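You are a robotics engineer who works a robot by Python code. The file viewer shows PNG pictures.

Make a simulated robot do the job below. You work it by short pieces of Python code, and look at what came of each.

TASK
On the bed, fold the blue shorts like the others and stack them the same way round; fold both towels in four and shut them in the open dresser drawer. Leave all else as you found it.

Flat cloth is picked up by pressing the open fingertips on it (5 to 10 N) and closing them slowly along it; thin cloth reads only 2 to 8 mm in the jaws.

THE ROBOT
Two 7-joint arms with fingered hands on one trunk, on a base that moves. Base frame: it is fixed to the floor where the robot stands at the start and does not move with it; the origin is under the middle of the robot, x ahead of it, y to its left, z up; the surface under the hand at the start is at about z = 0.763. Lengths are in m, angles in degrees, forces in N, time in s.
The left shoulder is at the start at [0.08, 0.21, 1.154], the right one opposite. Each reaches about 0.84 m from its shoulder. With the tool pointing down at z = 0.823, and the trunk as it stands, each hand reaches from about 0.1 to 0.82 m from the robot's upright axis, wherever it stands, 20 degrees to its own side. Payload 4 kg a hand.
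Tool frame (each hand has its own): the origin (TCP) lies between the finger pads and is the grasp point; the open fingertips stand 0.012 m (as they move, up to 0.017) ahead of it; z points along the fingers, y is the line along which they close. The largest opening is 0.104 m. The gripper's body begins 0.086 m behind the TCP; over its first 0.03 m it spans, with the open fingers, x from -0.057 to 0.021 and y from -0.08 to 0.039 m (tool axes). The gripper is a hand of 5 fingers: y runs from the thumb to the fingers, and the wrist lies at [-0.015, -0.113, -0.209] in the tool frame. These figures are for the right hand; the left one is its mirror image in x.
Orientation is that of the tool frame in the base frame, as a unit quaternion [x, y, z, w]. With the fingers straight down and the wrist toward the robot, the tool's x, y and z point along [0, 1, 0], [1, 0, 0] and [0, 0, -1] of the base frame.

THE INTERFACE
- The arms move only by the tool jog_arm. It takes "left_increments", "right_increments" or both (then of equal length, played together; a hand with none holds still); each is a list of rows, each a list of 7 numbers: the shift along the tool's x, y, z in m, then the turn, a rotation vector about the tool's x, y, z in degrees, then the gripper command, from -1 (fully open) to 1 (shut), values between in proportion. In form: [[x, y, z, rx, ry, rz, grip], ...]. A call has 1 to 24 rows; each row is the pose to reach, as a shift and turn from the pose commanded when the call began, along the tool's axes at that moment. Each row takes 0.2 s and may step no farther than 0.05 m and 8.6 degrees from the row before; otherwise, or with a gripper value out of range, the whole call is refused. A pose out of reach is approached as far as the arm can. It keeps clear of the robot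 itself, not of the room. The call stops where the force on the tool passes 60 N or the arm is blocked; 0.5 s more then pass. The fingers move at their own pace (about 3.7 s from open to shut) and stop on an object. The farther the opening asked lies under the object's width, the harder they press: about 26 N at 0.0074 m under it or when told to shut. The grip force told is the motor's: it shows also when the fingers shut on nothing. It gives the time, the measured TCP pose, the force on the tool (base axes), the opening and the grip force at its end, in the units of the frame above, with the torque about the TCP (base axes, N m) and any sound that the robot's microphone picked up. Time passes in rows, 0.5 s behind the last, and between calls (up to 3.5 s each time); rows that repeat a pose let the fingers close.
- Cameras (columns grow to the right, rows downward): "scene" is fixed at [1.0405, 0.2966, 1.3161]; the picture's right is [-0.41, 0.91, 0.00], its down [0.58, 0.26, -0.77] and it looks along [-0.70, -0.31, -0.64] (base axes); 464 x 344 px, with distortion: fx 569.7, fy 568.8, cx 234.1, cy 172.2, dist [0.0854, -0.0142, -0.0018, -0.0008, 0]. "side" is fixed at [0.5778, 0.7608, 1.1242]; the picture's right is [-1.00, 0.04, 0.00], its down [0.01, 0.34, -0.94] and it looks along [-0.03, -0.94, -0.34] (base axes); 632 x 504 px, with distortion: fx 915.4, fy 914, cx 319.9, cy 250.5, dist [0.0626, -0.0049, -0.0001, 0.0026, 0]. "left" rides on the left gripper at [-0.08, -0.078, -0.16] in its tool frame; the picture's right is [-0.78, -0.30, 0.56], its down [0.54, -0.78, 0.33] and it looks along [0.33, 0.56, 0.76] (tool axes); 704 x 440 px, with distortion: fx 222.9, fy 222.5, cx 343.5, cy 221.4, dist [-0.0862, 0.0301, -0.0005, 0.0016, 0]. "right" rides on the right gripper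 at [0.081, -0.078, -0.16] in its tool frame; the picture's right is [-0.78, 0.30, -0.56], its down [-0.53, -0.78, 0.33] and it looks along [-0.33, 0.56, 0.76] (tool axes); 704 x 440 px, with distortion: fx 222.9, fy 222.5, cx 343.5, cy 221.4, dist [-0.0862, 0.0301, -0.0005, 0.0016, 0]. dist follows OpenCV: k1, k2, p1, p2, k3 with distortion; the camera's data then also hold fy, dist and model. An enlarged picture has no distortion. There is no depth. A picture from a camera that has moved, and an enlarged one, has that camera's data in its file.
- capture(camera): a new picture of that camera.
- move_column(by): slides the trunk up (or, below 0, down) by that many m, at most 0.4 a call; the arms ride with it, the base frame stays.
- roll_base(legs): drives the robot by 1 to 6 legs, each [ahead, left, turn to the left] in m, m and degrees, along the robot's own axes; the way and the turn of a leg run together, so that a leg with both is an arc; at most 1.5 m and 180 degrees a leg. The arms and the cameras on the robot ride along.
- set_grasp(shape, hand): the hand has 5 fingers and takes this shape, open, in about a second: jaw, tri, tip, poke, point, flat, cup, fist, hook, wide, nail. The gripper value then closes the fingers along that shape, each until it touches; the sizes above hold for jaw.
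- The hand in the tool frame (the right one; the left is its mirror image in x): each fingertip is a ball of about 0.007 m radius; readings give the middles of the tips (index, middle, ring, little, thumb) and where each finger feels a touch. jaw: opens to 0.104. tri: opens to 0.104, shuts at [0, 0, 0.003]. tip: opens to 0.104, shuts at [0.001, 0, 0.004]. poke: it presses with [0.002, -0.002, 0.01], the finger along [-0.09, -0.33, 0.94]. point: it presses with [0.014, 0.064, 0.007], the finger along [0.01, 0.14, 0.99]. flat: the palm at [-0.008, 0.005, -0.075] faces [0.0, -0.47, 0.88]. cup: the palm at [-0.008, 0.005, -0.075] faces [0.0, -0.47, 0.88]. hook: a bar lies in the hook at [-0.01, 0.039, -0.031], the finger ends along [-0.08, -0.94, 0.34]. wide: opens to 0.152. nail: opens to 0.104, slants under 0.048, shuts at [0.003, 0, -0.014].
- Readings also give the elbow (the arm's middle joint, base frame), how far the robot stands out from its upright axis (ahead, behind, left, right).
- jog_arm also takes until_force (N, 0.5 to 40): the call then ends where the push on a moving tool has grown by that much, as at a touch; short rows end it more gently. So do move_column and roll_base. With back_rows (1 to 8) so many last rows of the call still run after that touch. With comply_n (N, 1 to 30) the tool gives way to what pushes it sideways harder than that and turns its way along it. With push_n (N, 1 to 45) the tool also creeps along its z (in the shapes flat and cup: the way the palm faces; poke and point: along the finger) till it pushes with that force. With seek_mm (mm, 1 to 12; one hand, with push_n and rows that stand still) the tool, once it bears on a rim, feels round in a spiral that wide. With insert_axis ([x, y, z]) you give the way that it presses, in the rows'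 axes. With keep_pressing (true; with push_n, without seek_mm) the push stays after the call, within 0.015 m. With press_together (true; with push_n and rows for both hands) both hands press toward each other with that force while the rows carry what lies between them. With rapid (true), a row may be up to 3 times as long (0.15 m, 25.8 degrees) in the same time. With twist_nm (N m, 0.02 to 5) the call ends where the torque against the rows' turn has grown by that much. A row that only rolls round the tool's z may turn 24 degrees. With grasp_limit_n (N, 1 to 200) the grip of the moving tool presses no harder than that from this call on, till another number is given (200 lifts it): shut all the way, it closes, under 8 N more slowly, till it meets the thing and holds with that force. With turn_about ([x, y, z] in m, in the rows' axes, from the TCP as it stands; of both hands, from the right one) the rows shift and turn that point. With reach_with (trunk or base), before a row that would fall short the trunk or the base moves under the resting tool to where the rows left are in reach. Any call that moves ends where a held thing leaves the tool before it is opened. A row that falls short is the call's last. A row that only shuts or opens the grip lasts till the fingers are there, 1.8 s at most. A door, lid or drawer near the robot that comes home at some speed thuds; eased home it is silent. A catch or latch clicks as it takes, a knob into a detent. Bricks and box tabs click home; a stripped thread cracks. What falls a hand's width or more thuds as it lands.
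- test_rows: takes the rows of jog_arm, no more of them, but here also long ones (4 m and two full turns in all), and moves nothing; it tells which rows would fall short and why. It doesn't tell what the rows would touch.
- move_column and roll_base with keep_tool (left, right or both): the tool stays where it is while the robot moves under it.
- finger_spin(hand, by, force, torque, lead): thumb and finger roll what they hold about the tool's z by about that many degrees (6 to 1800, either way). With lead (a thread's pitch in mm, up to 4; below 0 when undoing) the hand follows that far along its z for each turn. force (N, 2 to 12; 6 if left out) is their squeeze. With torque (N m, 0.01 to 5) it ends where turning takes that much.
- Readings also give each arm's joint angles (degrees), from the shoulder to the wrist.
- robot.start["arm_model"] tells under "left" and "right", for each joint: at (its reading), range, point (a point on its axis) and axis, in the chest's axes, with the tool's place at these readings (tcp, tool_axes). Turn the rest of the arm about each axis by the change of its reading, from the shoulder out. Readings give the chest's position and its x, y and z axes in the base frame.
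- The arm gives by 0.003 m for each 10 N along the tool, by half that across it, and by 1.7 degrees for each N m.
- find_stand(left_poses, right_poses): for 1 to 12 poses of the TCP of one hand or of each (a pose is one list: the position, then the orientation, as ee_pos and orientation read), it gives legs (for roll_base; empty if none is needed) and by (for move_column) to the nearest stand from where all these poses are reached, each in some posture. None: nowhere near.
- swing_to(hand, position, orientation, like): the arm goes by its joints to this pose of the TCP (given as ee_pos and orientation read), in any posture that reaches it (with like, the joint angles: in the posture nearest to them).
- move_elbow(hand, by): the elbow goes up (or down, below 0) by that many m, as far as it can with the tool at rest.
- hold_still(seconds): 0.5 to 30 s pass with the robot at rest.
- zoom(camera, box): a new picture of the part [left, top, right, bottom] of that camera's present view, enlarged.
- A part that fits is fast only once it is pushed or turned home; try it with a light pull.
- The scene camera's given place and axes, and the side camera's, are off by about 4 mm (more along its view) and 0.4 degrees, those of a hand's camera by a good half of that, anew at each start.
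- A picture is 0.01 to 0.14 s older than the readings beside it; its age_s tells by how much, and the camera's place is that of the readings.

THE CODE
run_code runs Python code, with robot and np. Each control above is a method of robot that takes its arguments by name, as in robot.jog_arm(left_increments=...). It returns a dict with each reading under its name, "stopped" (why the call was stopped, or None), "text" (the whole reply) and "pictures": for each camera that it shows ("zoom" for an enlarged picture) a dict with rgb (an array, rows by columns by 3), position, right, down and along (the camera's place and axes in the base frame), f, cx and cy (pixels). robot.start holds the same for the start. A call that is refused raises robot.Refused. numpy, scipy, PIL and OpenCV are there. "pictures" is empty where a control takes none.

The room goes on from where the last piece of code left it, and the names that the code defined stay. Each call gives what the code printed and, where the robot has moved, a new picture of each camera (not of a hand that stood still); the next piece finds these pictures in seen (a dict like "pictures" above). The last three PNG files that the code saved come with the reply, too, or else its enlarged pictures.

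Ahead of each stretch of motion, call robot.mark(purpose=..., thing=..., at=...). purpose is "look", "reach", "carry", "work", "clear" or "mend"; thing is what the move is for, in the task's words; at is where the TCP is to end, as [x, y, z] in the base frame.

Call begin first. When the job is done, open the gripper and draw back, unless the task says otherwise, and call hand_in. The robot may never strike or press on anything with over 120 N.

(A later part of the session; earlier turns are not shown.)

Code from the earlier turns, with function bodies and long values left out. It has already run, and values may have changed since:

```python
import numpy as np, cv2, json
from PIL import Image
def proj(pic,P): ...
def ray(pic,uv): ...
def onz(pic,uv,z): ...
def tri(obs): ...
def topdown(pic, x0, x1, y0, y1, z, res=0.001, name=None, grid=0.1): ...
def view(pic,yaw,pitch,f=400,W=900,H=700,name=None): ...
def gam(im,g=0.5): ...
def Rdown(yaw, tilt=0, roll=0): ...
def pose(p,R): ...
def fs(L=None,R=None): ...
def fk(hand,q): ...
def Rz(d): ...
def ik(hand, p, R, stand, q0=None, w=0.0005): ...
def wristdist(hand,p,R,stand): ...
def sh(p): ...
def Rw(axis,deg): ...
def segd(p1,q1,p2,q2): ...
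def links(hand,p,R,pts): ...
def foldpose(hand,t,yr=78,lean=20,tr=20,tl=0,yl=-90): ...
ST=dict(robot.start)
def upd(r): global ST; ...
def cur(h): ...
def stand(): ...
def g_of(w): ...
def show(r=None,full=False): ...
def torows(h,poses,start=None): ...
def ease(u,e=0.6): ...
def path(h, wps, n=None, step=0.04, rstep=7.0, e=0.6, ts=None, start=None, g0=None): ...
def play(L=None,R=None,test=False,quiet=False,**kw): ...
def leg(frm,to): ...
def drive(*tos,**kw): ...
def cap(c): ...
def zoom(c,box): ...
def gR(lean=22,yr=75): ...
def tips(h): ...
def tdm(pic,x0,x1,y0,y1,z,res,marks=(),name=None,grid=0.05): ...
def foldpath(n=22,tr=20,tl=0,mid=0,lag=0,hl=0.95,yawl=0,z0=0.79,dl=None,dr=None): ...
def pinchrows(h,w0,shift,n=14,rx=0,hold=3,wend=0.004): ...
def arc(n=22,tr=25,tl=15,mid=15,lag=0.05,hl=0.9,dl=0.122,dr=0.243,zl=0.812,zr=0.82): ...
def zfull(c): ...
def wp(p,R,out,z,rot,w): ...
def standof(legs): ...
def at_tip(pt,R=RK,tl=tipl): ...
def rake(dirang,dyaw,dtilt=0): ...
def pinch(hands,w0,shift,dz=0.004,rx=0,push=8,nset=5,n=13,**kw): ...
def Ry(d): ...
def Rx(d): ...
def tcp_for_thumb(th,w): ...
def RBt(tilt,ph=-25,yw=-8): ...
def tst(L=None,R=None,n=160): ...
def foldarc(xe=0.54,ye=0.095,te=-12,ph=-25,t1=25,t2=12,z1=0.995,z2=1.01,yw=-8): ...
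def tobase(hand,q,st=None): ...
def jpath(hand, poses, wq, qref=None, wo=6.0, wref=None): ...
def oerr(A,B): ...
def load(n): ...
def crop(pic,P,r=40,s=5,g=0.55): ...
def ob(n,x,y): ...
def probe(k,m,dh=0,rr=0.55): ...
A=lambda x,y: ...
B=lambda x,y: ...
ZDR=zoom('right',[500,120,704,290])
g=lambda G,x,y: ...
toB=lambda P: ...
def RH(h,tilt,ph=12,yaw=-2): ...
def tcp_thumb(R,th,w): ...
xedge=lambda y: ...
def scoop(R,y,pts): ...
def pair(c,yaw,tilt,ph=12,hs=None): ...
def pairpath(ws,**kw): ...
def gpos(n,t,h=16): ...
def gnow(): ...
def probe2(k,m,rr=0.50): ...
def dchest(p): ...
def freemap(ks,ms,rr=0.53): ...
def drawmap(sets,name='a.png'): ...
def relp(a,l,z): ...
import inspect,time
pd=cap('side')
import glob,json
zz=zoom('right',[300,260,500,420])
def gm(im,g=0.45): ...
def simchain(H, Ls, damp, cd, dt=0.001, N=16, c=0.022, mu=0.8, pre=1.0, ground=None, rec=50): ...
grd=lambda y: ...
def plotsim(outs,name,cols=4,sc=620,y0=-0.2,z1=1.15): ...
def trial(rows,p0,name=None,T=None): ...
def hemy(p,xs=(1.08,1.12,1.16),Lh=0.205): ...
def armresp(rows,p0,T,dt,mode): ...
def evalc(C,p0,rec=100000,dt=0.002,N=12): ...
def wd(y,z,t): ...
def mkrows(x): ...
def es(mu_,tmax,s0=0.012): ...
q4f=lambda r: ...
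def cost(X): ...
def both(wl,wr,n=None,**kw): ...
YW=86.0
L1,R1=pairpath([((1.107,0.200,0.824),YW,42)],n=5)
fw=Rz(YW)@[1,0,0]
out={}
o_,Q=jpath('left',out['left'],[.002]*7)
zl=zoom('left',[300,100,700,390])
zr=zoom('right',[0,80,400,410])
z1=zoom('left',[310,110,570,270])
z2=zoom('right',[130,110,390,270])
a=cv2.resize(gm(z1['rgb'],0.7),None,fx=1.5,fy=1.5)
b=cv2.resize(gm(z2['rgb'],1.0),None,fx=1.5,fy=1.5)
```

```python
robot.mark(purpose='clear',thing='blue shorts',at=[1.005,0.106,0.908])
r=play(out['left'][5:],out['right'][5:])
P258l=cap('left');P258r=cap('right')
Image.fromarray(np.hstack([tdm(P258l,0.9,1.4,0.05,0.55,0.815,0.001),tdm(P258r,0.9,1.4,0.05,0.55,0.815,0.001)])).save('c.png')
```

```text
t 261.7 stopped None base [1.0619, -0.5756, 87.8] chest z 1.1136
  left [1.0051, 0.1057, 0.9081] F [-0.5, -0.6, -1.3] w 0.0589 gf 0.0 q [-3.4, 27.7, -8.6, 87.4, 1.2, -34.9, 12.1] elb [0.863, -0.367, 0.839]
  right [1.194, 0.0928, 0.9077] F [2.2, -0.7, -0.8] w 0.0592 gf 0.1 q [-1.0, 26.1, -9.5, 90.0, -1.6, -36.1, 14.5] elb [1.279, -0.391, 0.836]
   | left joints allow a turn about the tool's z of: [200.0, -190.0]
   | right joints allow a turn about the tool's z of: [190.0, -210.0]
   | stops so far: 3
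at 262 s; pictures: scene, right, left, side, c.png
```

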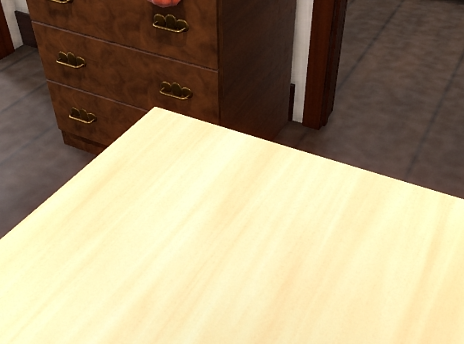

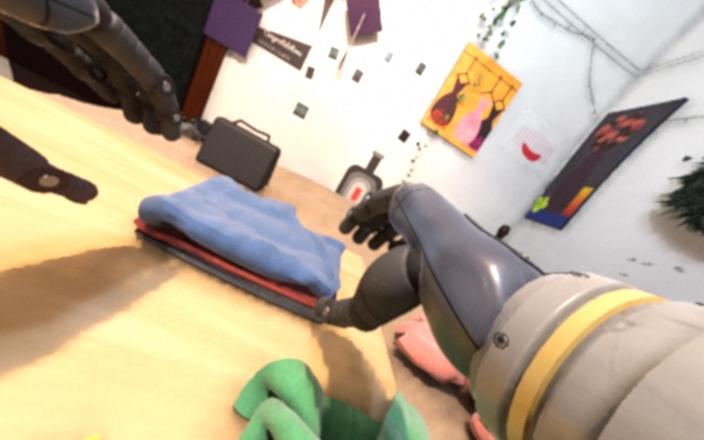

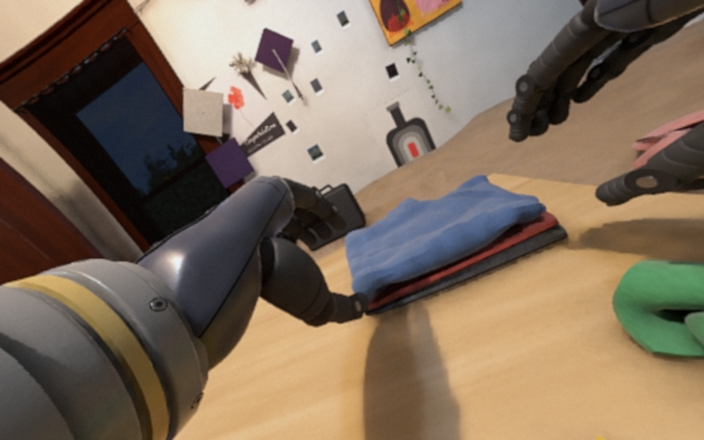

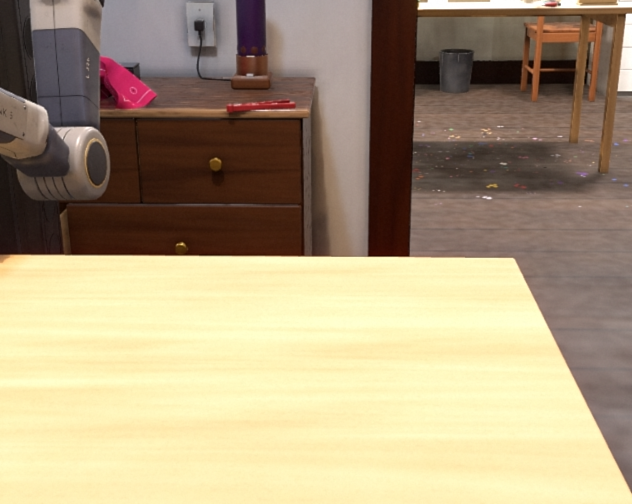

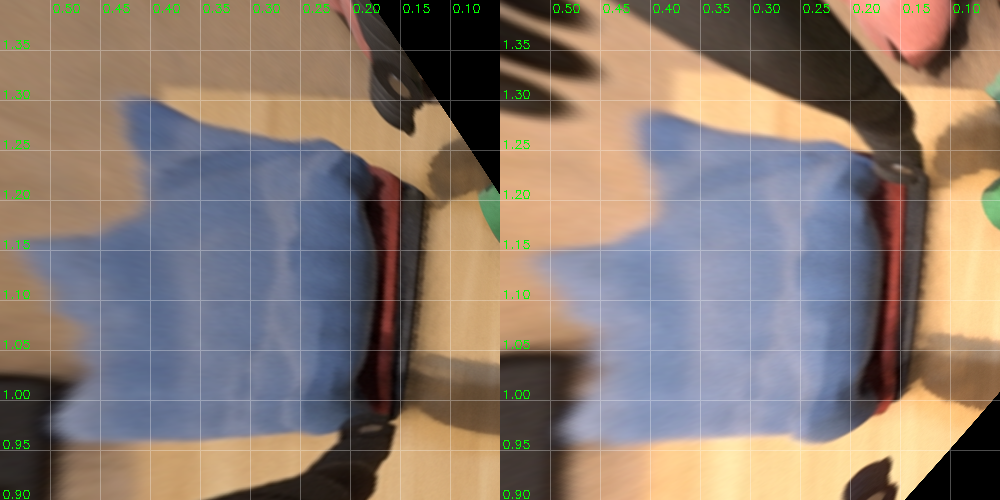

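```python
robot.mark(purpose='reach',thing='towels',at=[0.96,-0.15,1.0])
r=upd(robot.move_column(by=0.15))
P263l=cap('left');P263r=cap('right')
L,R=both([((0.95,-0.14,1.0),RH('left',0,0,88),g_of(0.05))],[((1.27,-0.15,1.0),RH('right',0,0,88),g_of(0.05))])
t=tst(L,R);print(len(L),t)
if 'every row' in t: r=play(L,R)
P266l=cap('left');P266r=cap('right')
Image.fromarray(np.hstack([tdm(P263l,0.9,1.4,0.05,0.55,0.82,0.001),tdm(P263r,0.9,1.4,0.05,0.55,0.82,0.001)])).save('c.png')
```

```text
8 every row is in reach
t 266.8 stopped None base [1.0619, -0.5756, 87.8] chest z 1.264
  left [0.9493, -0.1402, 1.0014] F [-0.5, -0.6, 1.2] w 0.0499 gf 0.0 q [-6.6, 16.6, -10.5, 123.0, -8.0, -103.6, 13.2] elb [0.86, -0.422, 0.971]
  right [1.27, -0.1494, 0.9996] F [-0.6, 0.0, 0.9] w 0.0509 gf 0.1 q [7.3, 14.9, -8.2, 124.3, 1.8, -101.8, 2.2] elb [1.286, -0.448, 0.969]
   | left joints allow a turn about the tool's z of: [230.0, -200.0]
   | right joints allow a turn about the tool's z of: [210.0, -220.0]
   | stops so far: 3
at 267 s; pictures: scene, right, left, side, c.png
```

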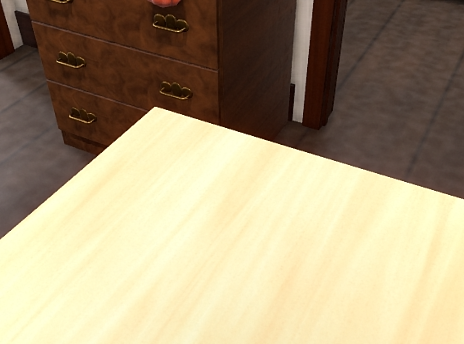

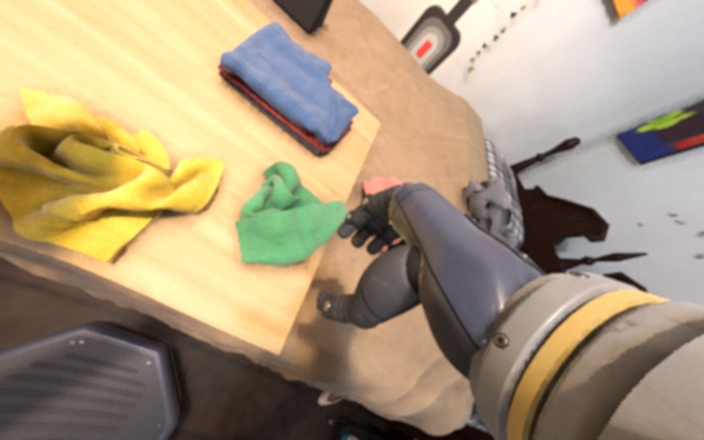

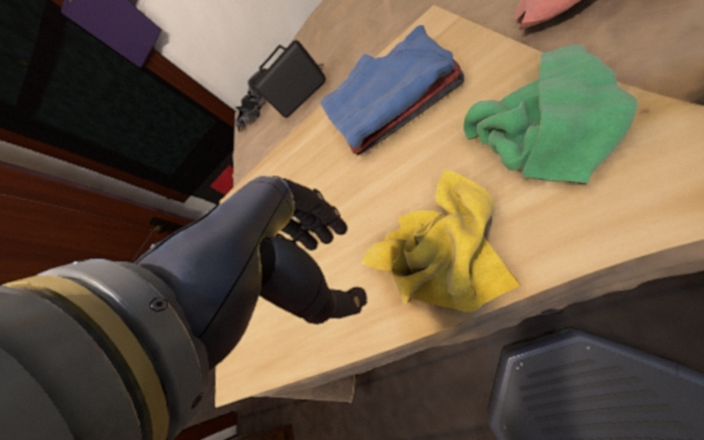

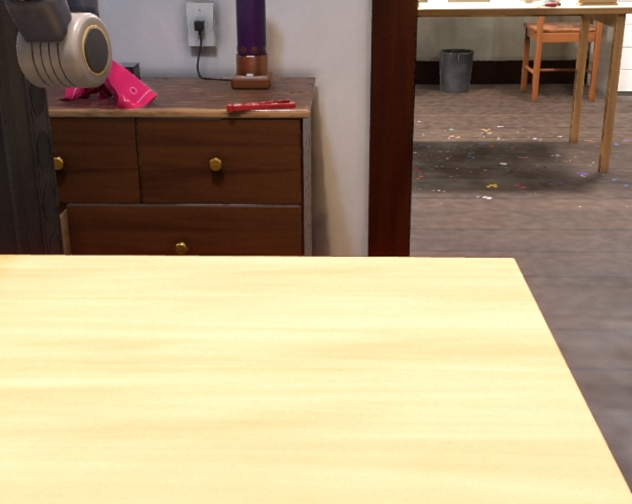

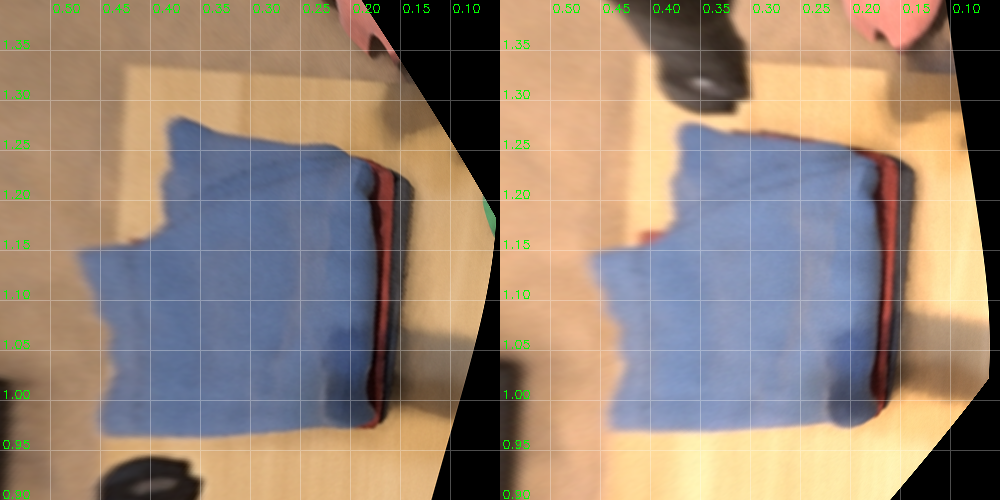

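```python
YL=zoom('left',[345,160,545,325]);YR=zoom('right',[0,70,240,280]);GL=zoom('left',[450,35,650,195]);GRr=zoom('right',[215,150,365,280])
Image.fromarray(np.vstack([np.hstack([YL['rgb'],YR['rgb']]),np.hstack([GL['rgb'],GRr['rgb']])])).save('a.png')
Image.fromarray(np.hstack([tdm(P266l,0.8,1.4,-0.28,0.17,0.785,0.00075),tdm(P266r,0.8,1.4,-0.28,0.17,0.785,0.00075)])).save('b.png')
SL=zoom('left',[310,15,480,165]);SR=zoom('right',[205,10,375,165]);Image.fromarray(np.hstack([SL['rgb'],SR['rgb']])).save('c.png')
```

```text
at 267 s; pictures: a.png, b.png, c.png
```

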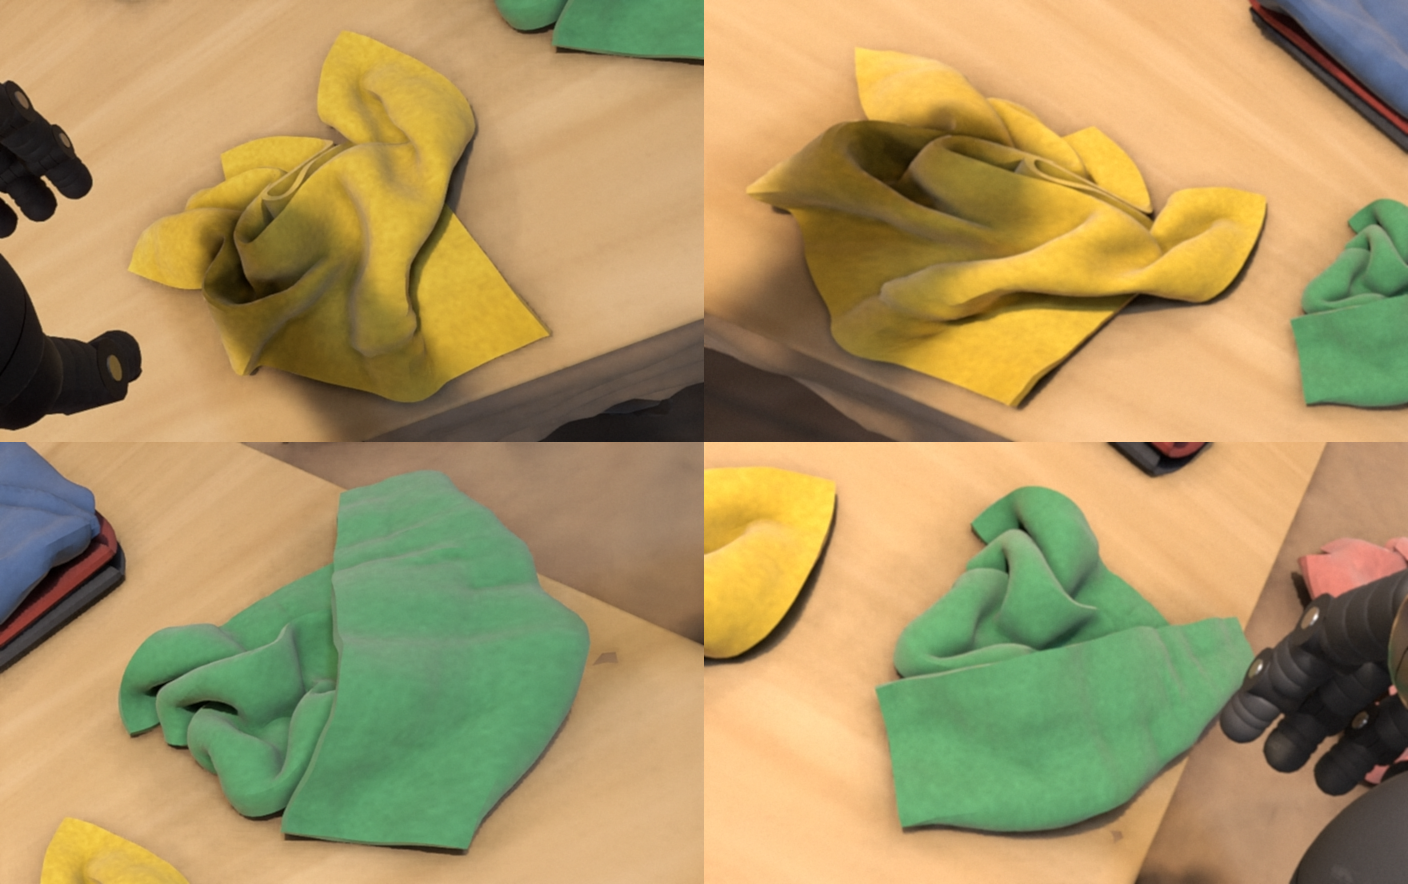

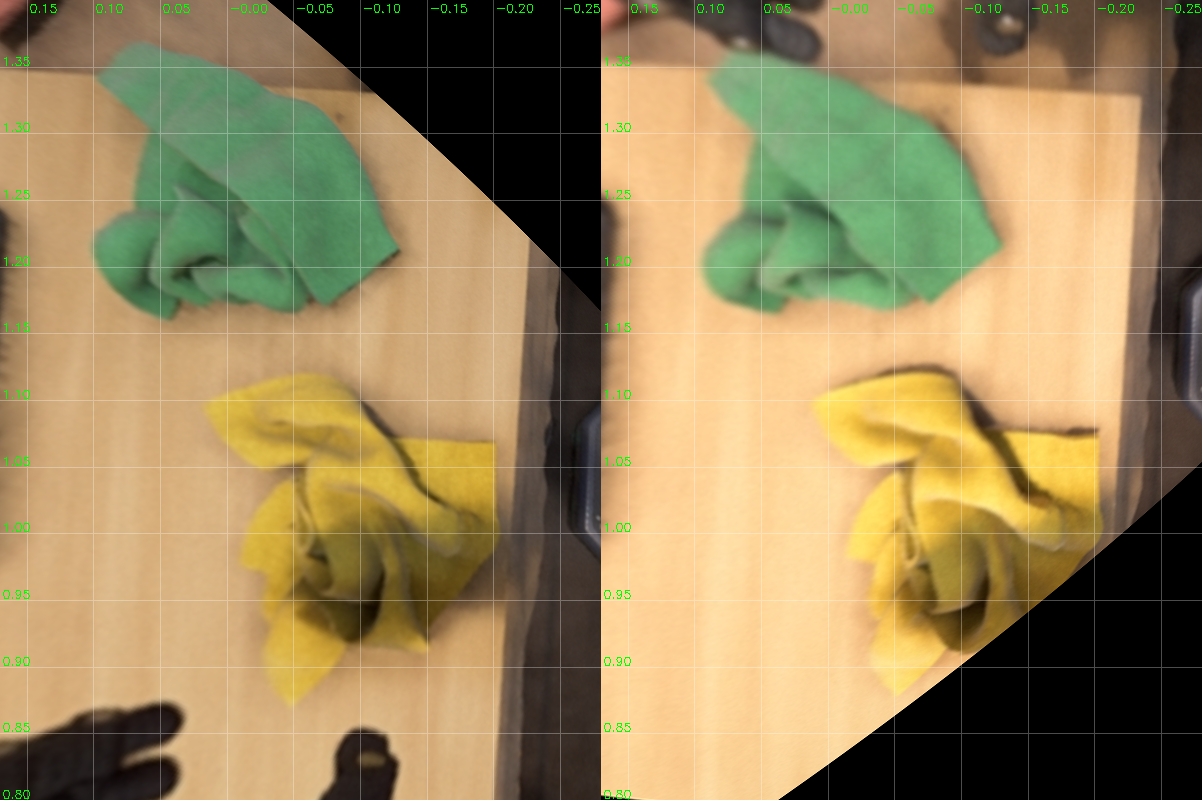

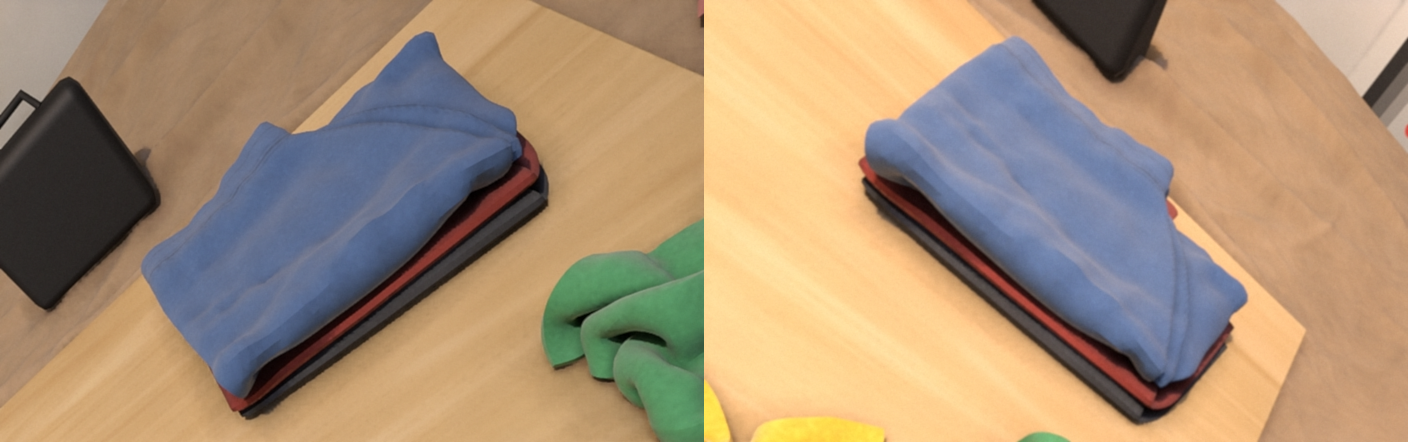

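```python
def T2(a,ua,b,ub):
    p,e=tri([(a,ua),(b,ub)]);return np.round(p,3),round(float(e[0]),4)
for nm,ul,ur in [('Y near-right',(551,336),(1017-704,407)),('Y far-right',(343,30),(1267-704,197)),('Y left',(128,270),(856-704,48)),('Y far-mid',(221,154),(1096-704,126)),('Y point',(245,375),(747-704,190)),('Y near fold',(410,398),(840-704,345))]:
    print(nm,T2(YL,ul,YR,ur))
for nm,ul,ur in [('G A',(283,834-442),(876-704,688-442)),('G A2',(468,850-442),(902-704,827-442)),('G B',(340,492-442),(1237-704,618-442)),('G C',(132,737-442),(971-704,527-442))]:
    print(nm,T2(GL,ul,GRr,ur))
print('blue hem corner',T2(SL,(428,33),SR,(1246-704,293)),'waist corners',T2(SL,(266,123),SR,(1171-704,165)),T2(SL,(143,262),SR,(1020-704,38)))
a=zoom('left',[360,195,460,275]);b=zoom('right',[70,105,190,205]);c=zoom('left',[455,85,555,185]);d=zoom('right',[235,155,325,225])
Image.fromarray(np.vstack([np.hstack([a['rgb'],b['rgb']]),np.hstack([c['rgb'],d['rgb']])])).save('a.png')
```

```text
Y near-right (array([ 1.071, -0.202,  0.765]), 0.0002)
Y far-right (array([1.098, 0.023, 0.772]), 0.0016)
Y left (array([ 0.864, -0.043,  0.767]), 0.0011)
Y far-mid (array([ 0.976, -0.002,  0.767]), 0.0008)
Y point (array([ 0.915, -0.153,  0.78 ]), 0.0004)
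Y near fold (array([ 0.993, -0.203,  0.774]), 0.0011)
G A (array([ 1.173, -0.073,  0.776]), 0.0007)
G A2 (array([ 1.218, -0.13 ,  0.776]), 0.0007)
G B (array([1.346, 0.101, 0.777]), 0.0024)
G C (array([1.166, 0.05 , 0.765]), 0.0011)
blue hem corner (array([1.275, 0.359, 0.828]), 0.0008) waist corners (array([1.147, 0.442, 0.831]), 0.0012) (array([0.973, 0.458, 0.813]), 0.0012)
at 267 s; pictures: a.png
```

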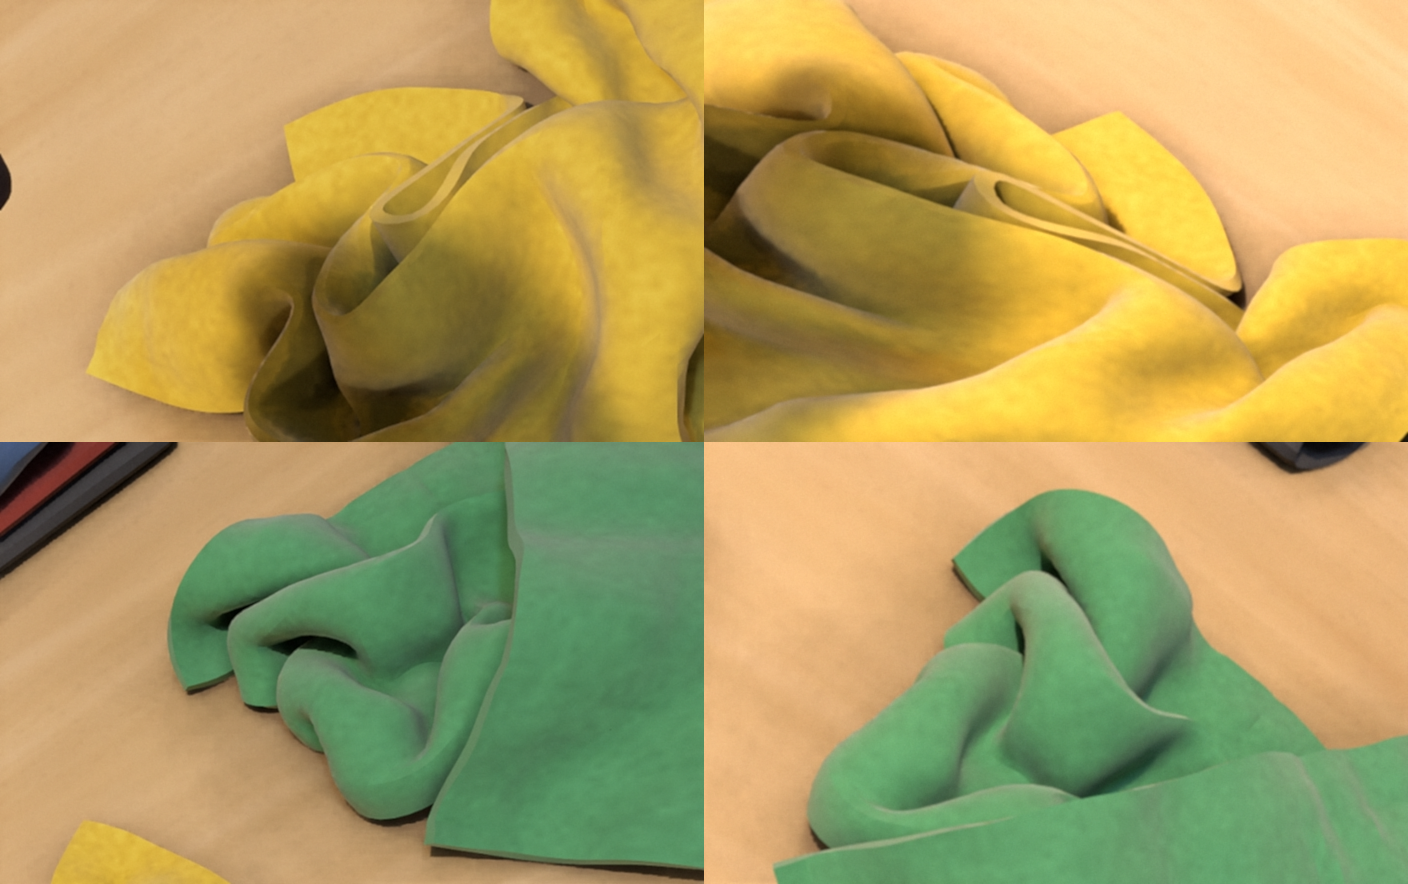

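```python
print(ZDR['position'],ZDR['along'])
zs=zoom('side',[0,60,316,312])
def side_uv(u,v): return (u,v)
# side picture pd (t=229) against ZDR
for nm,us,uz in [('side top at carcass',(67.5,209),(331,338)),('front top near corner',(21,250),(292,203)),('knob top mid',(57,163),(436,336))]:
    print(nm,tri([(pd,us),(ZDR,uz)]))
for nm in ['1718_left','1718_right','1873_left','1874_left']:
    pass
import itertools
c=[]
for f in sorted(glob.glob('pics/*_left.json')+glob.glob('pics/*_right.json'),key=lambda s:int(s.split('/')[1].split('_')[0])):
    n=f[5:-5];p=load(n);P=np.array([[1.3,-1.1,0.5]]);d=P[0]-p['position']
    if d@p['along']/np.linalg.norm(d)>0.45:
        u,v=proj(p,P)[0]
        if 0<u<704 and 0<v<440: c.append((n,int(u),int(v),np.round(p['position'],2).tolist()))
print(c)
Image.fromarray(gm(cv2.resize(pd['rgb'][60:290,0:330],None,fx=3,fy=3,interpolation=cv2.INTER_CUBIC),0.6)).save('a.png')
```

```text
[ 0.1328 -0.2364  0.9174] [ 0.3345 -0.2593 -0.9061]
side top at carcass (array([ 1.09817571, -1.32148159,  0.48529596]), array([0.0008, 0.0008]))
front top near corner (array([ 1.1244441 , -1.01951027,  0.49987102]), array([0.0086, 0.0086]))
knob top mid (array([ 1.11004072, -1.31593536,  0.6001599 ]), array([0.003, 0.003]))
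[('000_right', 472, 228, [0.34, 0.0, 1.1]), ('001_right', 472, 228, [0.34, 0.0, 1.1]), ('019_right', 472, 228, [0.34, 0.0, 1.1]), ('032_right', 472, 228, [0.34, 0.0, 1.1]), ('042_left', 221, 136, [0.4, 0.42, 0.97]), ('046_left', 221, 136, [0.4, 0.42, 0.97]), ('051_left', 221, 136, [0.4, 0.42, 0.97]), ('053_left', 219, 135, [0.4, 0.42, 0.95]), ('057_left', 218, 137, [0.4, 0.4, 0.95]), ('061_left', 221, 139, [0.4, 0.39, 0.98]), ('064_left', 170, 132, [0.37, 0.1, 0.98]), ('069_left', 201, 163, [0.36, 0.03, 1.0]), ('094_left', 201, 163, [0.36, 0.03, 1.0]), ('119_left', 201, 163, [0.36, 0.03, 1.0]), ('136_right', 550, 249, [0.25, -0.29, 1.0]), ('145_right', 550, 249, [0.25, -0.29, 1.0]), ('150_right', 550, 249, [0.25, -0.29, 1.0]), ('154_right', 550, 249, [0.25, -0.29, 1.0]), ('160_right', 552, 225, [0.16, -0.38, 1.0]), ('182_right', 526, 407, [0.11, 0.03, 1.01]), ('183_right', 526, 407, [0.11, 0.03, 1.01]), ('188_right', 502, 292, [0.61, -0.05, 0.97]), ('195_right', 501, 335, [0.6, -0.06, 0.96]), ('201_right', 474, 347, [0.48, -0.12, 1.03]), ('206_right', 474, 347, [0.48, -0.12, 1.03]), ('210_left', 510, 211, [0.14, 0.1, 0.82]), ('210_right', 474, 346, [0.48, -0.12, 1.03]), ('215_left', 505, 203, [0.15, 0.1, 0.89]), ('215_right', 474, 346, [0.48, -0.12, 1.03]), ('220_left', 479, 179, [0.03, 0.12, 1.02]), ('220_right', 473, 322, [0.3, -0.1, 1.03]), ('224_left', 479, 179, [0.03, 0.12, 1.02]), ('224_right', 473, 322, [0.3, -0.1, 1.03]), ('232_left', 479, 179, [0.03, 0.12, 1.02]), ('232_right', 473, 322, [0.3, -0.1, 1.03]), ('269_left', 479, 179, [0.03, 0.12, 1.02]), ('269_right', 473, 322, [0.3, -0.1, 1.03]), ('294_left', 479, 179, [0.03, 0.12, 1.02]), ('294_right', 473, 322, [0.3, -0.1, 1.03]), ('298_left', 474, 213, [-0.03, 0.15, 0.99]), ('298_right', 473, 322, [0.3, -0.1, 1.03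]), ('302_right', 473, 322, [0.3, -0.1, 1.03]), ('309_right', 473, 322, [0.3, -0.1, 1.03]), ('314_left', 647, 23, [0.43, 0.07, 1.06]), ('314_right', 473, 322, [0.3, -0.1, 1.03]), ('336_left', 647, 23, [0.43, 0.07, 1.06]), ('336_right', 473, 322, [0.3, -0.1, 1.03]), ('359_left', 647, 23, [0.43, 0.07, 1.06]), ('359_right', 473, 322, [0.3, -0.1, 1.03]), ('844_left', 647, 23, [0.43, 0.07, 1.06]), ('844_right', 473, 322, [0.3, -0.1, 1.03]), ('847_right', 582, 186, [0.13, -0.24, 0.92]), ('848_left', 577, 149, [0.12, 0.16, 0.93]), ('848_right', 582, 186, [0.13, -0.24, 0.92]), ('852_right', 582, 186, [0.13, -0.24, 0.92]), ('855_left', 577, 149, [0.12, 0.16, 0.93]), ('855_right', 582, 186, [0.13, -0.24, 0.92]), ('864_left', 577, 149, [0.12, 0.16, 0.93]), ('864_right', 582, 186, [0.13, -0.24, 0.92]), ('869_left', 645, 156, [0.13, 0.13, 0.82]), ('869_right', 440, 338, [0.13, 0.03, 0.82]), ('875_left', 676, 160, [0.18, 0.13, 0.88]), ('875_right', 439, 349, [0.18, 0.03, 0.88]), ('884_left', 676, 160, [0.18, 0.13, 0.88]), ('884_right', 439, 349, [0.18, 0.03, 0.88]), ('887_left', 579, 159, [0.29, 0.03, 1.21]), ('887_right', 418, 307, [0.28, -0.07, 1.21]), ('889_right', 507, 414, [0.39, -0.03, 1.21]), ('891_right', 500, 410, [0.41, -0.07, 1.21]), ('969_right', 500, 410, [0.41, -0.07, 1.21]), ('971_right', 499, 410, [0.41, -0.07, 1.21]), ('1100_left', 584, 140, [0.1, 0.2, 1.21]), ('1100_right', 433, 300, [0.1, 0.1, 1.21]), ('1197_left', 584, 140, [0.1, 0.2, 1.21]), ('1197_right', 433, 300, [0.1, 0.1, 1.21]), ('1201_left', 564, 128, [0.02, 0.2, 1.21]), ('1201_right', 435, 284, [0.02, 0.1, 1.21]), ('1291_left', 456, 125, [-1.15, 0.18, 1.21]), ('1291_right', 400, 218, [-1.16, 0.08, 1.21]), ('1572_left', 58, 410, [-1.15, -2.64, 1.21]), ('1718_right', 485, 327, [-0.23, -2.13, 1.2])]
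at 267 s; pictures: a.png
```

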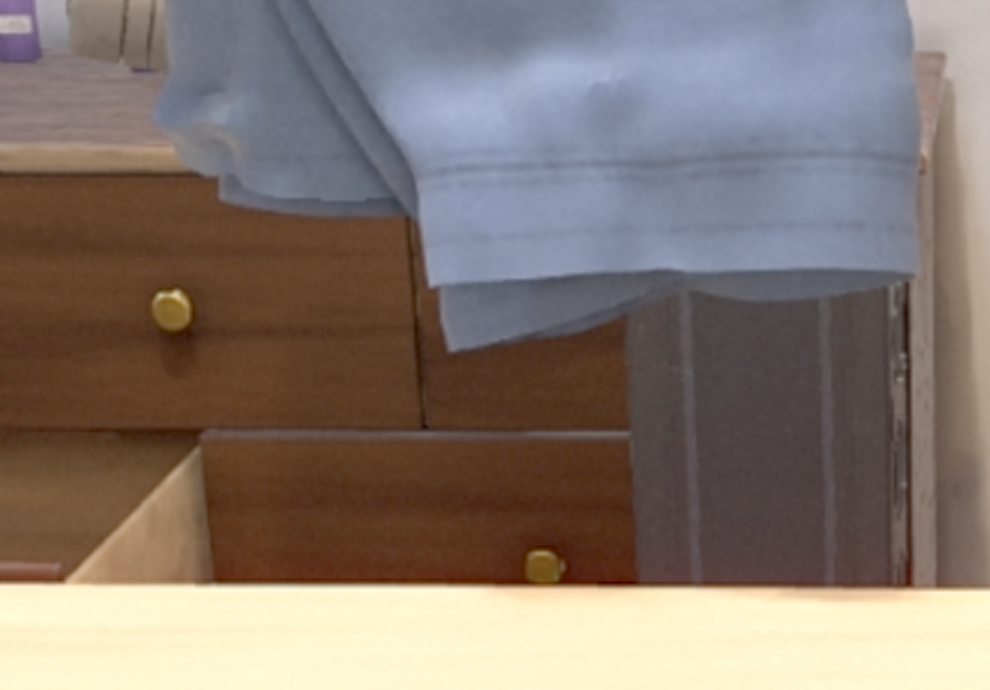

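```python
Image.fromarray(zz['rgb']).save('a.png')
Image.fromarray(np.hstack([tdm(YL,0.84,1.16,-0.24,0.06,0.778,0.0004,grid=0.02),tdm(YR,0.84,1.16,-0.24,0.06,0.778,0.0004,grid=0.02)])).save('b.png')
```

```text
at 267 s; pictures: a.png, b.png
```

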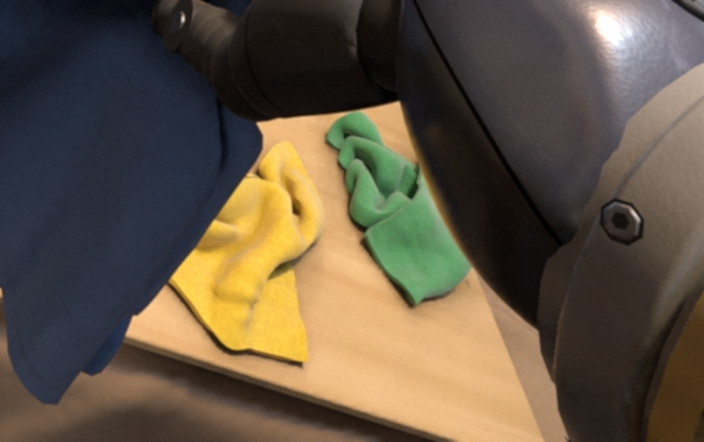

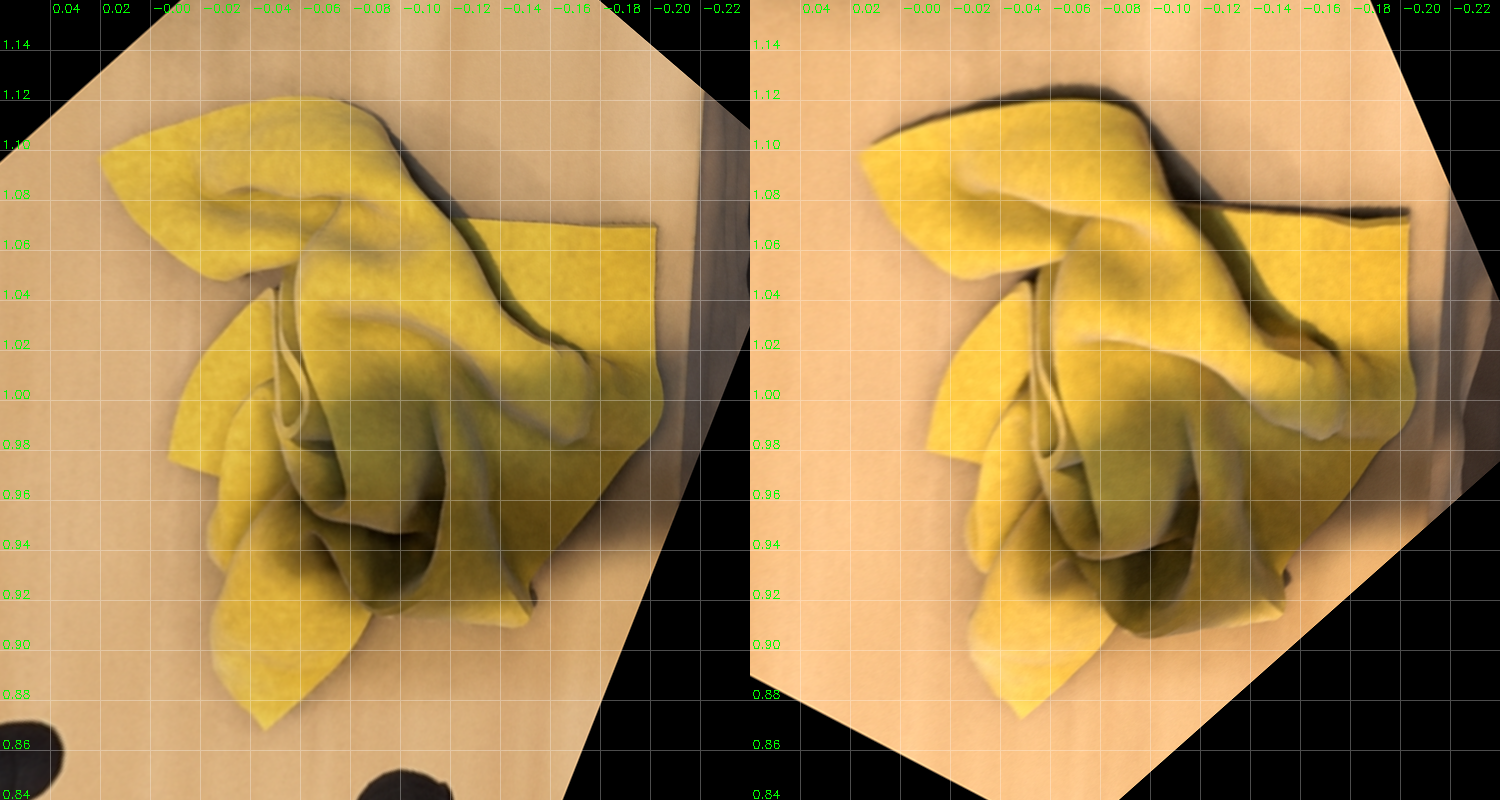

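```python
def segd(a,b,c,d):
    s=np.linspace(0,1,12)[:,None];P=a+(b-a)*s;Q=c+(d-c)*s;return np.linalg.norm(P[:,None]-Q[None],axis=2).min()
def evalpair(st,pl,pr):
    ql,e1,a1,Pl=ik('left',pl[0],pl[1],st,q0=np.array([0,40,-20,80,0,-70,0.]));qr,e2,a2,Pr=ik('right',pr[0],pr[1],st,q0=np.array([0,40,-20,80,0,-70,0.]))
    d=min(segd(Pl[i],Pl[j],Pr[k],Pr[l]) for i,j in ((1,3),(3,5)) for k,l in ((1,3),(3,5)))
    return np.round(ql).astype(int).tolist(),round(e1,3),np.round(qr).astype(int).tolist(),round(e2,3),round(d,2),np.round(Pl[3],2).tolist(),np.round(Pr[3],2).tolist()
gl=((1.093,-0.008,0.787),Rdown(15));gr=((1.057,-0.184,0.787),Rdown(3))
for st in [(0.70,-0.59,35,1.26),(0.76,-0.59,40,1.26),(0.70,-0.59,45,1.26),(0.62,-0.59,40,1.22)]:
    print(st,evalpair(st,gl,gr))
print()
for st in [(0.22,-0.57,35,1.26),(0.30,-0.57,40,1.26),(0.22,-0.57,45,1.26)]:
    for x,z,t in [(0.6,1.08,20),(0.46,0.9,10),(0.57,0.795,0)]:
        print(st,x,z,evalpair(st,((x+0.015,0.06,z),Rdown(10,t)),((x,-0.205,z),Rdown(10,t))))
```

```text
(0.7, -0.59, 35, 1.26) ([14, 42, -8, 38, 28, -50, -39], np.float64(0.0), [-43, 53, -25, 23, -18, -74, 96], np.float64(0.0), np.float64(0.11), [0.76, -0.23, 1.03], [0.94, -0.5, 1.06])
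(0.76, -0.59, 40, 1.26) ([15, 37, -10, 48, 30, -54, -42], np.float64(0.0), [-44, 46, -24, 34, -20, -83, 100], np.float64(0.0), np.float64(0.1), [0.78, -0.24, 1.01], [0.99, -0.5, 1.04])
(0.7, -0.59, 45, 1.26) ([0, 53, -5, 20, 29, -42, -43], np.float64(0.0), [-32, 42, -22, 41, -23, -82, 94], np.float64(0.0), np.float64(0.11), [0.77, -0.22, 1.06], [0.96, -0.5, 1.03])
(0.62, -0.59, 40, 1.22) ([-1, 67, 0, 2, 24, -36, -40], np.float64(0.004), [-28, 50, -22, 35, -20, -77, 84], np.float64(0.0), np.float64(0.12), [0.75, -0.21, 1.09], [0.9, -0.5, 1.01])

(0.22, -0.57, 35, 1.26) 0.6 1.08 ([21, 55, -1, 65, 39, -76, -39], np.float64(0.0), [-36, 52, -27, 76, -37, -109, 63], np.float64(0.0), np.float64(0.21), [0.29, -0.16, 1.07], [0.49, -0.49, 1.06])
(0.22, -0.57, 35, 1.26) 0.46 0.9 ([33, 33, 0, 70, 39, -77, -58], np.float64(0.0), [-51, 41, -29, 62, -29, -104, 91], np.float64(0.0), np.float64(0.11), [0.22, -0.22, 1.0], [0.43, -0.52, 1.02])
(0.22, -0.57, 35, 1.26) 0.57 0.795 ([19, 49, -2, 28, 33, -53, -56], np.float64(0.0), [-37, 38, -25, 49, -22, -80, 85], np.float64(0.0), np.float64(0.18), [0.29, -0.18, 1.05], [0.47, -0.54, 1.01])
(0.3, -0.57, 40, 1.26) 0.6 1.08 ([23, 50, 0, 74, 42, -83, -41], np.float64(0.0), [-48, 49, -17, 79, -50, -115, 63], np.float64(0.0), np.float64(0.17), [0.33, -0.17, 1.05], [0.51, -0.47, 1.05])
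(0.3, -0.57, 40, 1.26) 0.46 0.9 ([35, 31, 1, 74, 42, -84, -63], np.float64(0.0), [-59, 42, -26, 59, -30, -111, 99], np.float64(0.0), np.float64(0.07), [0.26, -0.23, 0.99], [0.47, -0.49, 1.03])
(0.3, -0.57, 40, 1.26) 0.57 0.795 ([21, 41, -5, 42, 34, -60, -58], np.float64(0.0), [-41, 34, -26, 56, -23, -89, 93], np.float64(0.0), np.float64(0.15), [0.31, -0.2, 1.02], [0.53, -0.53, 1.0])
(0.22, -0.57, 45, 1.26) 0.6 1.08 ([9, 60, -3, 54, 39, -70, -40], np.float64(0.0), [-31, 46, -21, 85, -45, -111, 58], np.float64(0.0), np.float64(0.21), [0.27, -0.16, 1.09], [0.48, -0.47, 1.04])
(0.22, -0.57, 45, 1.26) 0.46 0.9 ([22, 38, -4, 62, 41, -72, -56], np.float64(0.0), [-42, 35, -28, 71, -32, -109, 91], np.float64(0.0), np.float64(0.14), [0.19, -0.21, 1.01], [0.44, -0.51, 1.0])
(0.22, -0.57, 45, 1.26) 0.57 0.795 ([6, 64, 7, 2, 30, -42, -63], np.float64(0.001), [-27, 30, -23, 61, -25, -84, 84], np.float64(0.0), np.float64(0.19), [0.29, -0.17, 1.11], [0.47, -0.54, 0.99])
at 267 s; pictures: none, as the robot has not moved
```

```python
robot.mark(purpose='reach',thing='yellow towel',at=[1.093,-0.008,0.79])
r=drive((0.75,-0.59,40.0))
gl=((1.093,-0.008,0.787),Rdown(15));gr=((1.056,-0.181,0.787),Rdown(15))
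print(evalpair(stand(),gl,gr))
```

```text
t 269.2 stopped None base [0.7524, -0.5987, 40.6] chest z 1.264
  left [1.0014, -0.2204, 1.0013] F [-1.3, -1.2, 0.0] w 0.0499 gf 0.0 q [-6.6, 16.7, -10.5, 122.8, -8.0, -103.5, 13.2] elb [0.735, -0.346, 0.971]
  right [1.2108, -0.4635, 0.9997] F [-0.2, -0.7, -1.3] w 0.0508 gf 0.0 q [7.3, 14.9, -8.2, 124.3, 1.8, -101.6, 2.2] elb [1.003, -0.6781, 0.969]
   | stops so far: 3
([13, 40, -9, 42, 31, -52, -43], np.float64(0.0), [-40, 43, -25, 39, -21, -76, 89], np.float64(0.0), np.float64(0.12), [0.78, -0.24, 1.02], [0.99, -0.52, 1.03])
at 269 s; pictures: scene, right, left, side
```

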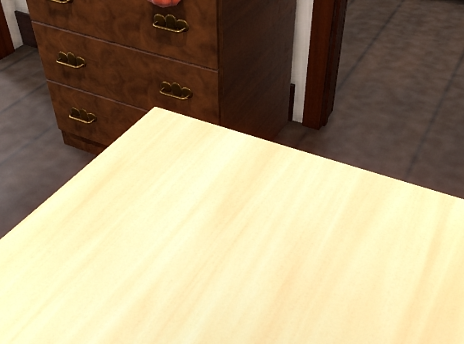

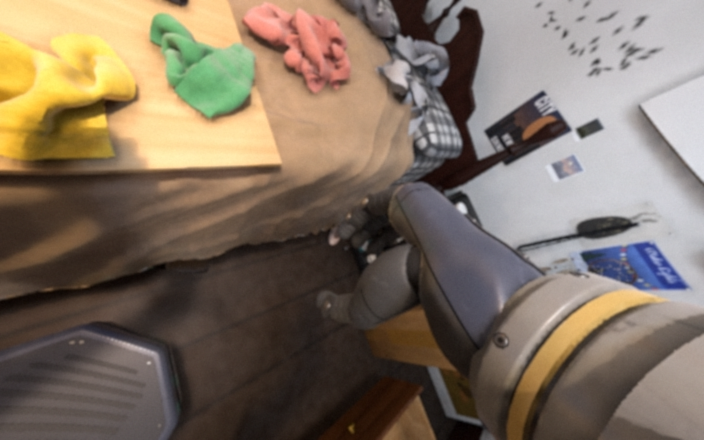

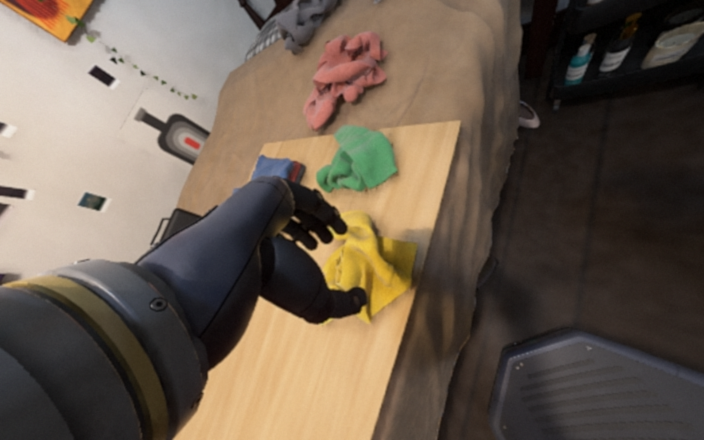

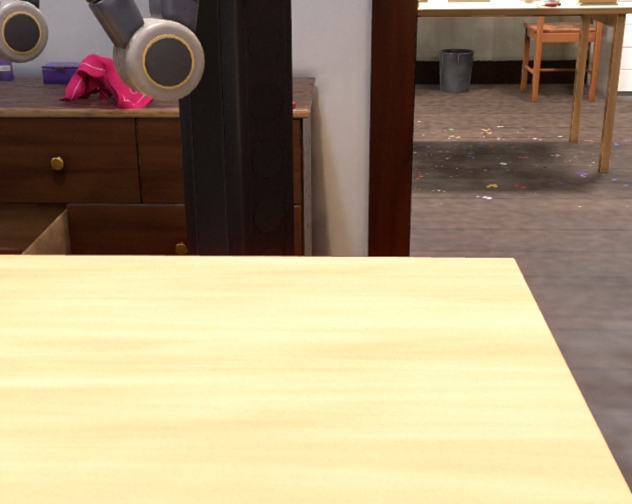

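```python
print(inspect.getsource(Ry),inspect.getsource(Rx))
P269l=seen['left'];P269r=seen['right']
w0=0.034
for yl,yr,phl,phr in [(15,15,0,0),(10,20,0,0),(10,20,5,5),(8,25,5,5),(10,20,8,8)]:
    RL=RH('left',0,phl,yl);RR=RH('right',0,phr,yr)
    L,R=both([((1.085,-0.03,0.88),RL,g_of(w0)),((1.093,-0.008,0.787),RL,None)],[((1.062,-0.21,0.88),RR,g_of(w0)),((1.056,-0.181,0.787),RR,None)])
    cl=L[-1][0]+RL@[-0.08,-0.078,-0.16];cr=R[-1][0]+RR@[0.081,-0.078,-0.16]
    print(yl,yr,phl,phr,len(L),round(np.linalg.norm(cl-cr),3),tst(L,R,300))
print(ST['left_fingertips'],ST['right_fingertips'])
```

```text
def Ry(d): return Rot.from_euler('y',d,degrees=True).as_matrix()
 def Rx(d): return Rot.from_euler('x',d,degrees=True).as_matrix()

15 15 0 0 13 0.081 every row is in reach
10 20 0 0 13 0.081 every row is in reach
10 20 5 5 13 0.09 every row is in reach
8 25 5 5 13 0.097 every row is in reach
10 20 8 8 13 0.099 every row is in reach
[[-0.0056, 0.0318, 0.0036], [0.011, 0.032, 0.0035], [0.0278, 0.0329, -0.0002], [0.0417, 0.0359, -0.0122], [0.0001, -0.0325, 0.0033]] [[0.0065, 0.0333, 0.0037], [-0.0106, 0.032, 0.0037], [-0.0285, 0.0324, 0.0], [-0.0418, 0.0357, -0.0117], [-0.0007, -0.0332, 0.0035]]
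at 269 s; pictures: scene, side
```

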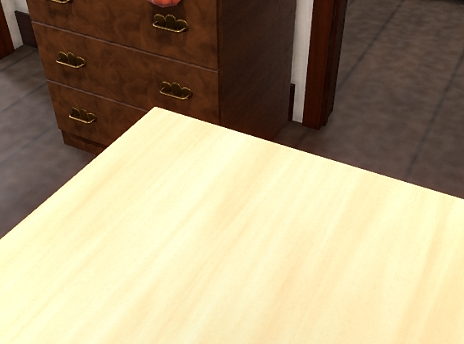

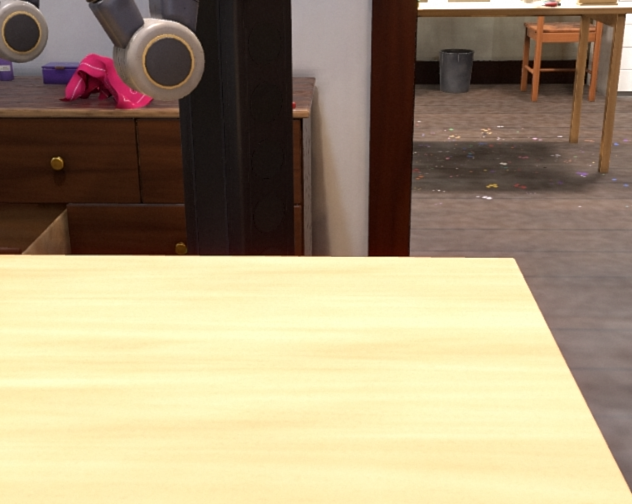

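```python
RL=RH('left',0,4,10);RR=RH('right',0,4,22)
L,R=both([((1.085,-0.025,0.875),RL,g_of(w0)),((1.093,-0.007,0.797),RL,None)],[((1.065,-0.21,0.875),RR,g_of(w0)),((1.055,-0.179,0.797),RR,None)])
t=tst(L,R);print(t)
robot.mark(purpose='reach',thing='yellow towel',at=[1.093,-0.007,0.797])
r=play(L,R)
zl=zoom('left',[270,170,430,330]);zr=zoom('right',[274,170,434,330])
Image.fromarray(np.hstack([gm(zl['rgb'],0.7),zr['rgb']])).save('a.png');print(np.round(tips('left'),3),np.round(tips('right'),3))
```

```text
every row is in reach
t 272.0 stopped None base [0.7525, -0.5987, 40.6] chest z 1.264
  left [1.0926, -0.0077, 0.7968] F [-0.3, 0.0, 1.9] w 0.0346 gf 0.0 q [12.2, 41.8, 0.4, 40.5, 30.9, -59.6, -52.1] elb [0.794, -0.24, 1.027]
  right [1.0548, -0.178, 0.7978] F [1.7, -1.0, 0.8] w 0.0349 gf 0.0 q [-37.2, 36.1, -23.6, 51.7, -22.2, -73.1, 82.0] elb [0.995, -0.551, 1.011]
   | left joints allow a turn about the tool's z of: [20.0, -50.0]
   | right joints allow a turn about the tool's z of: [40.0, -140.0]
   | stops so far: 3
[[ 1.118 -0.009  0.794]
 [ 1.114  0.007  0.791]
 [ 1.113  0.023  0.795]
 [ 1.113  0.039  0.805]
 [ 1.068 -0.012  0.793]] [[ 1.075 -0.163  0.794]
 [ 1.081 -0.179  0.794]
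 [ 1.088 -0.194  0.796]
 [ 1.096 -0.208  0.807]
 [ 1.031 -0.186  0.795]]
at 272 s; pictures: scene, right, left, side, a.png
```

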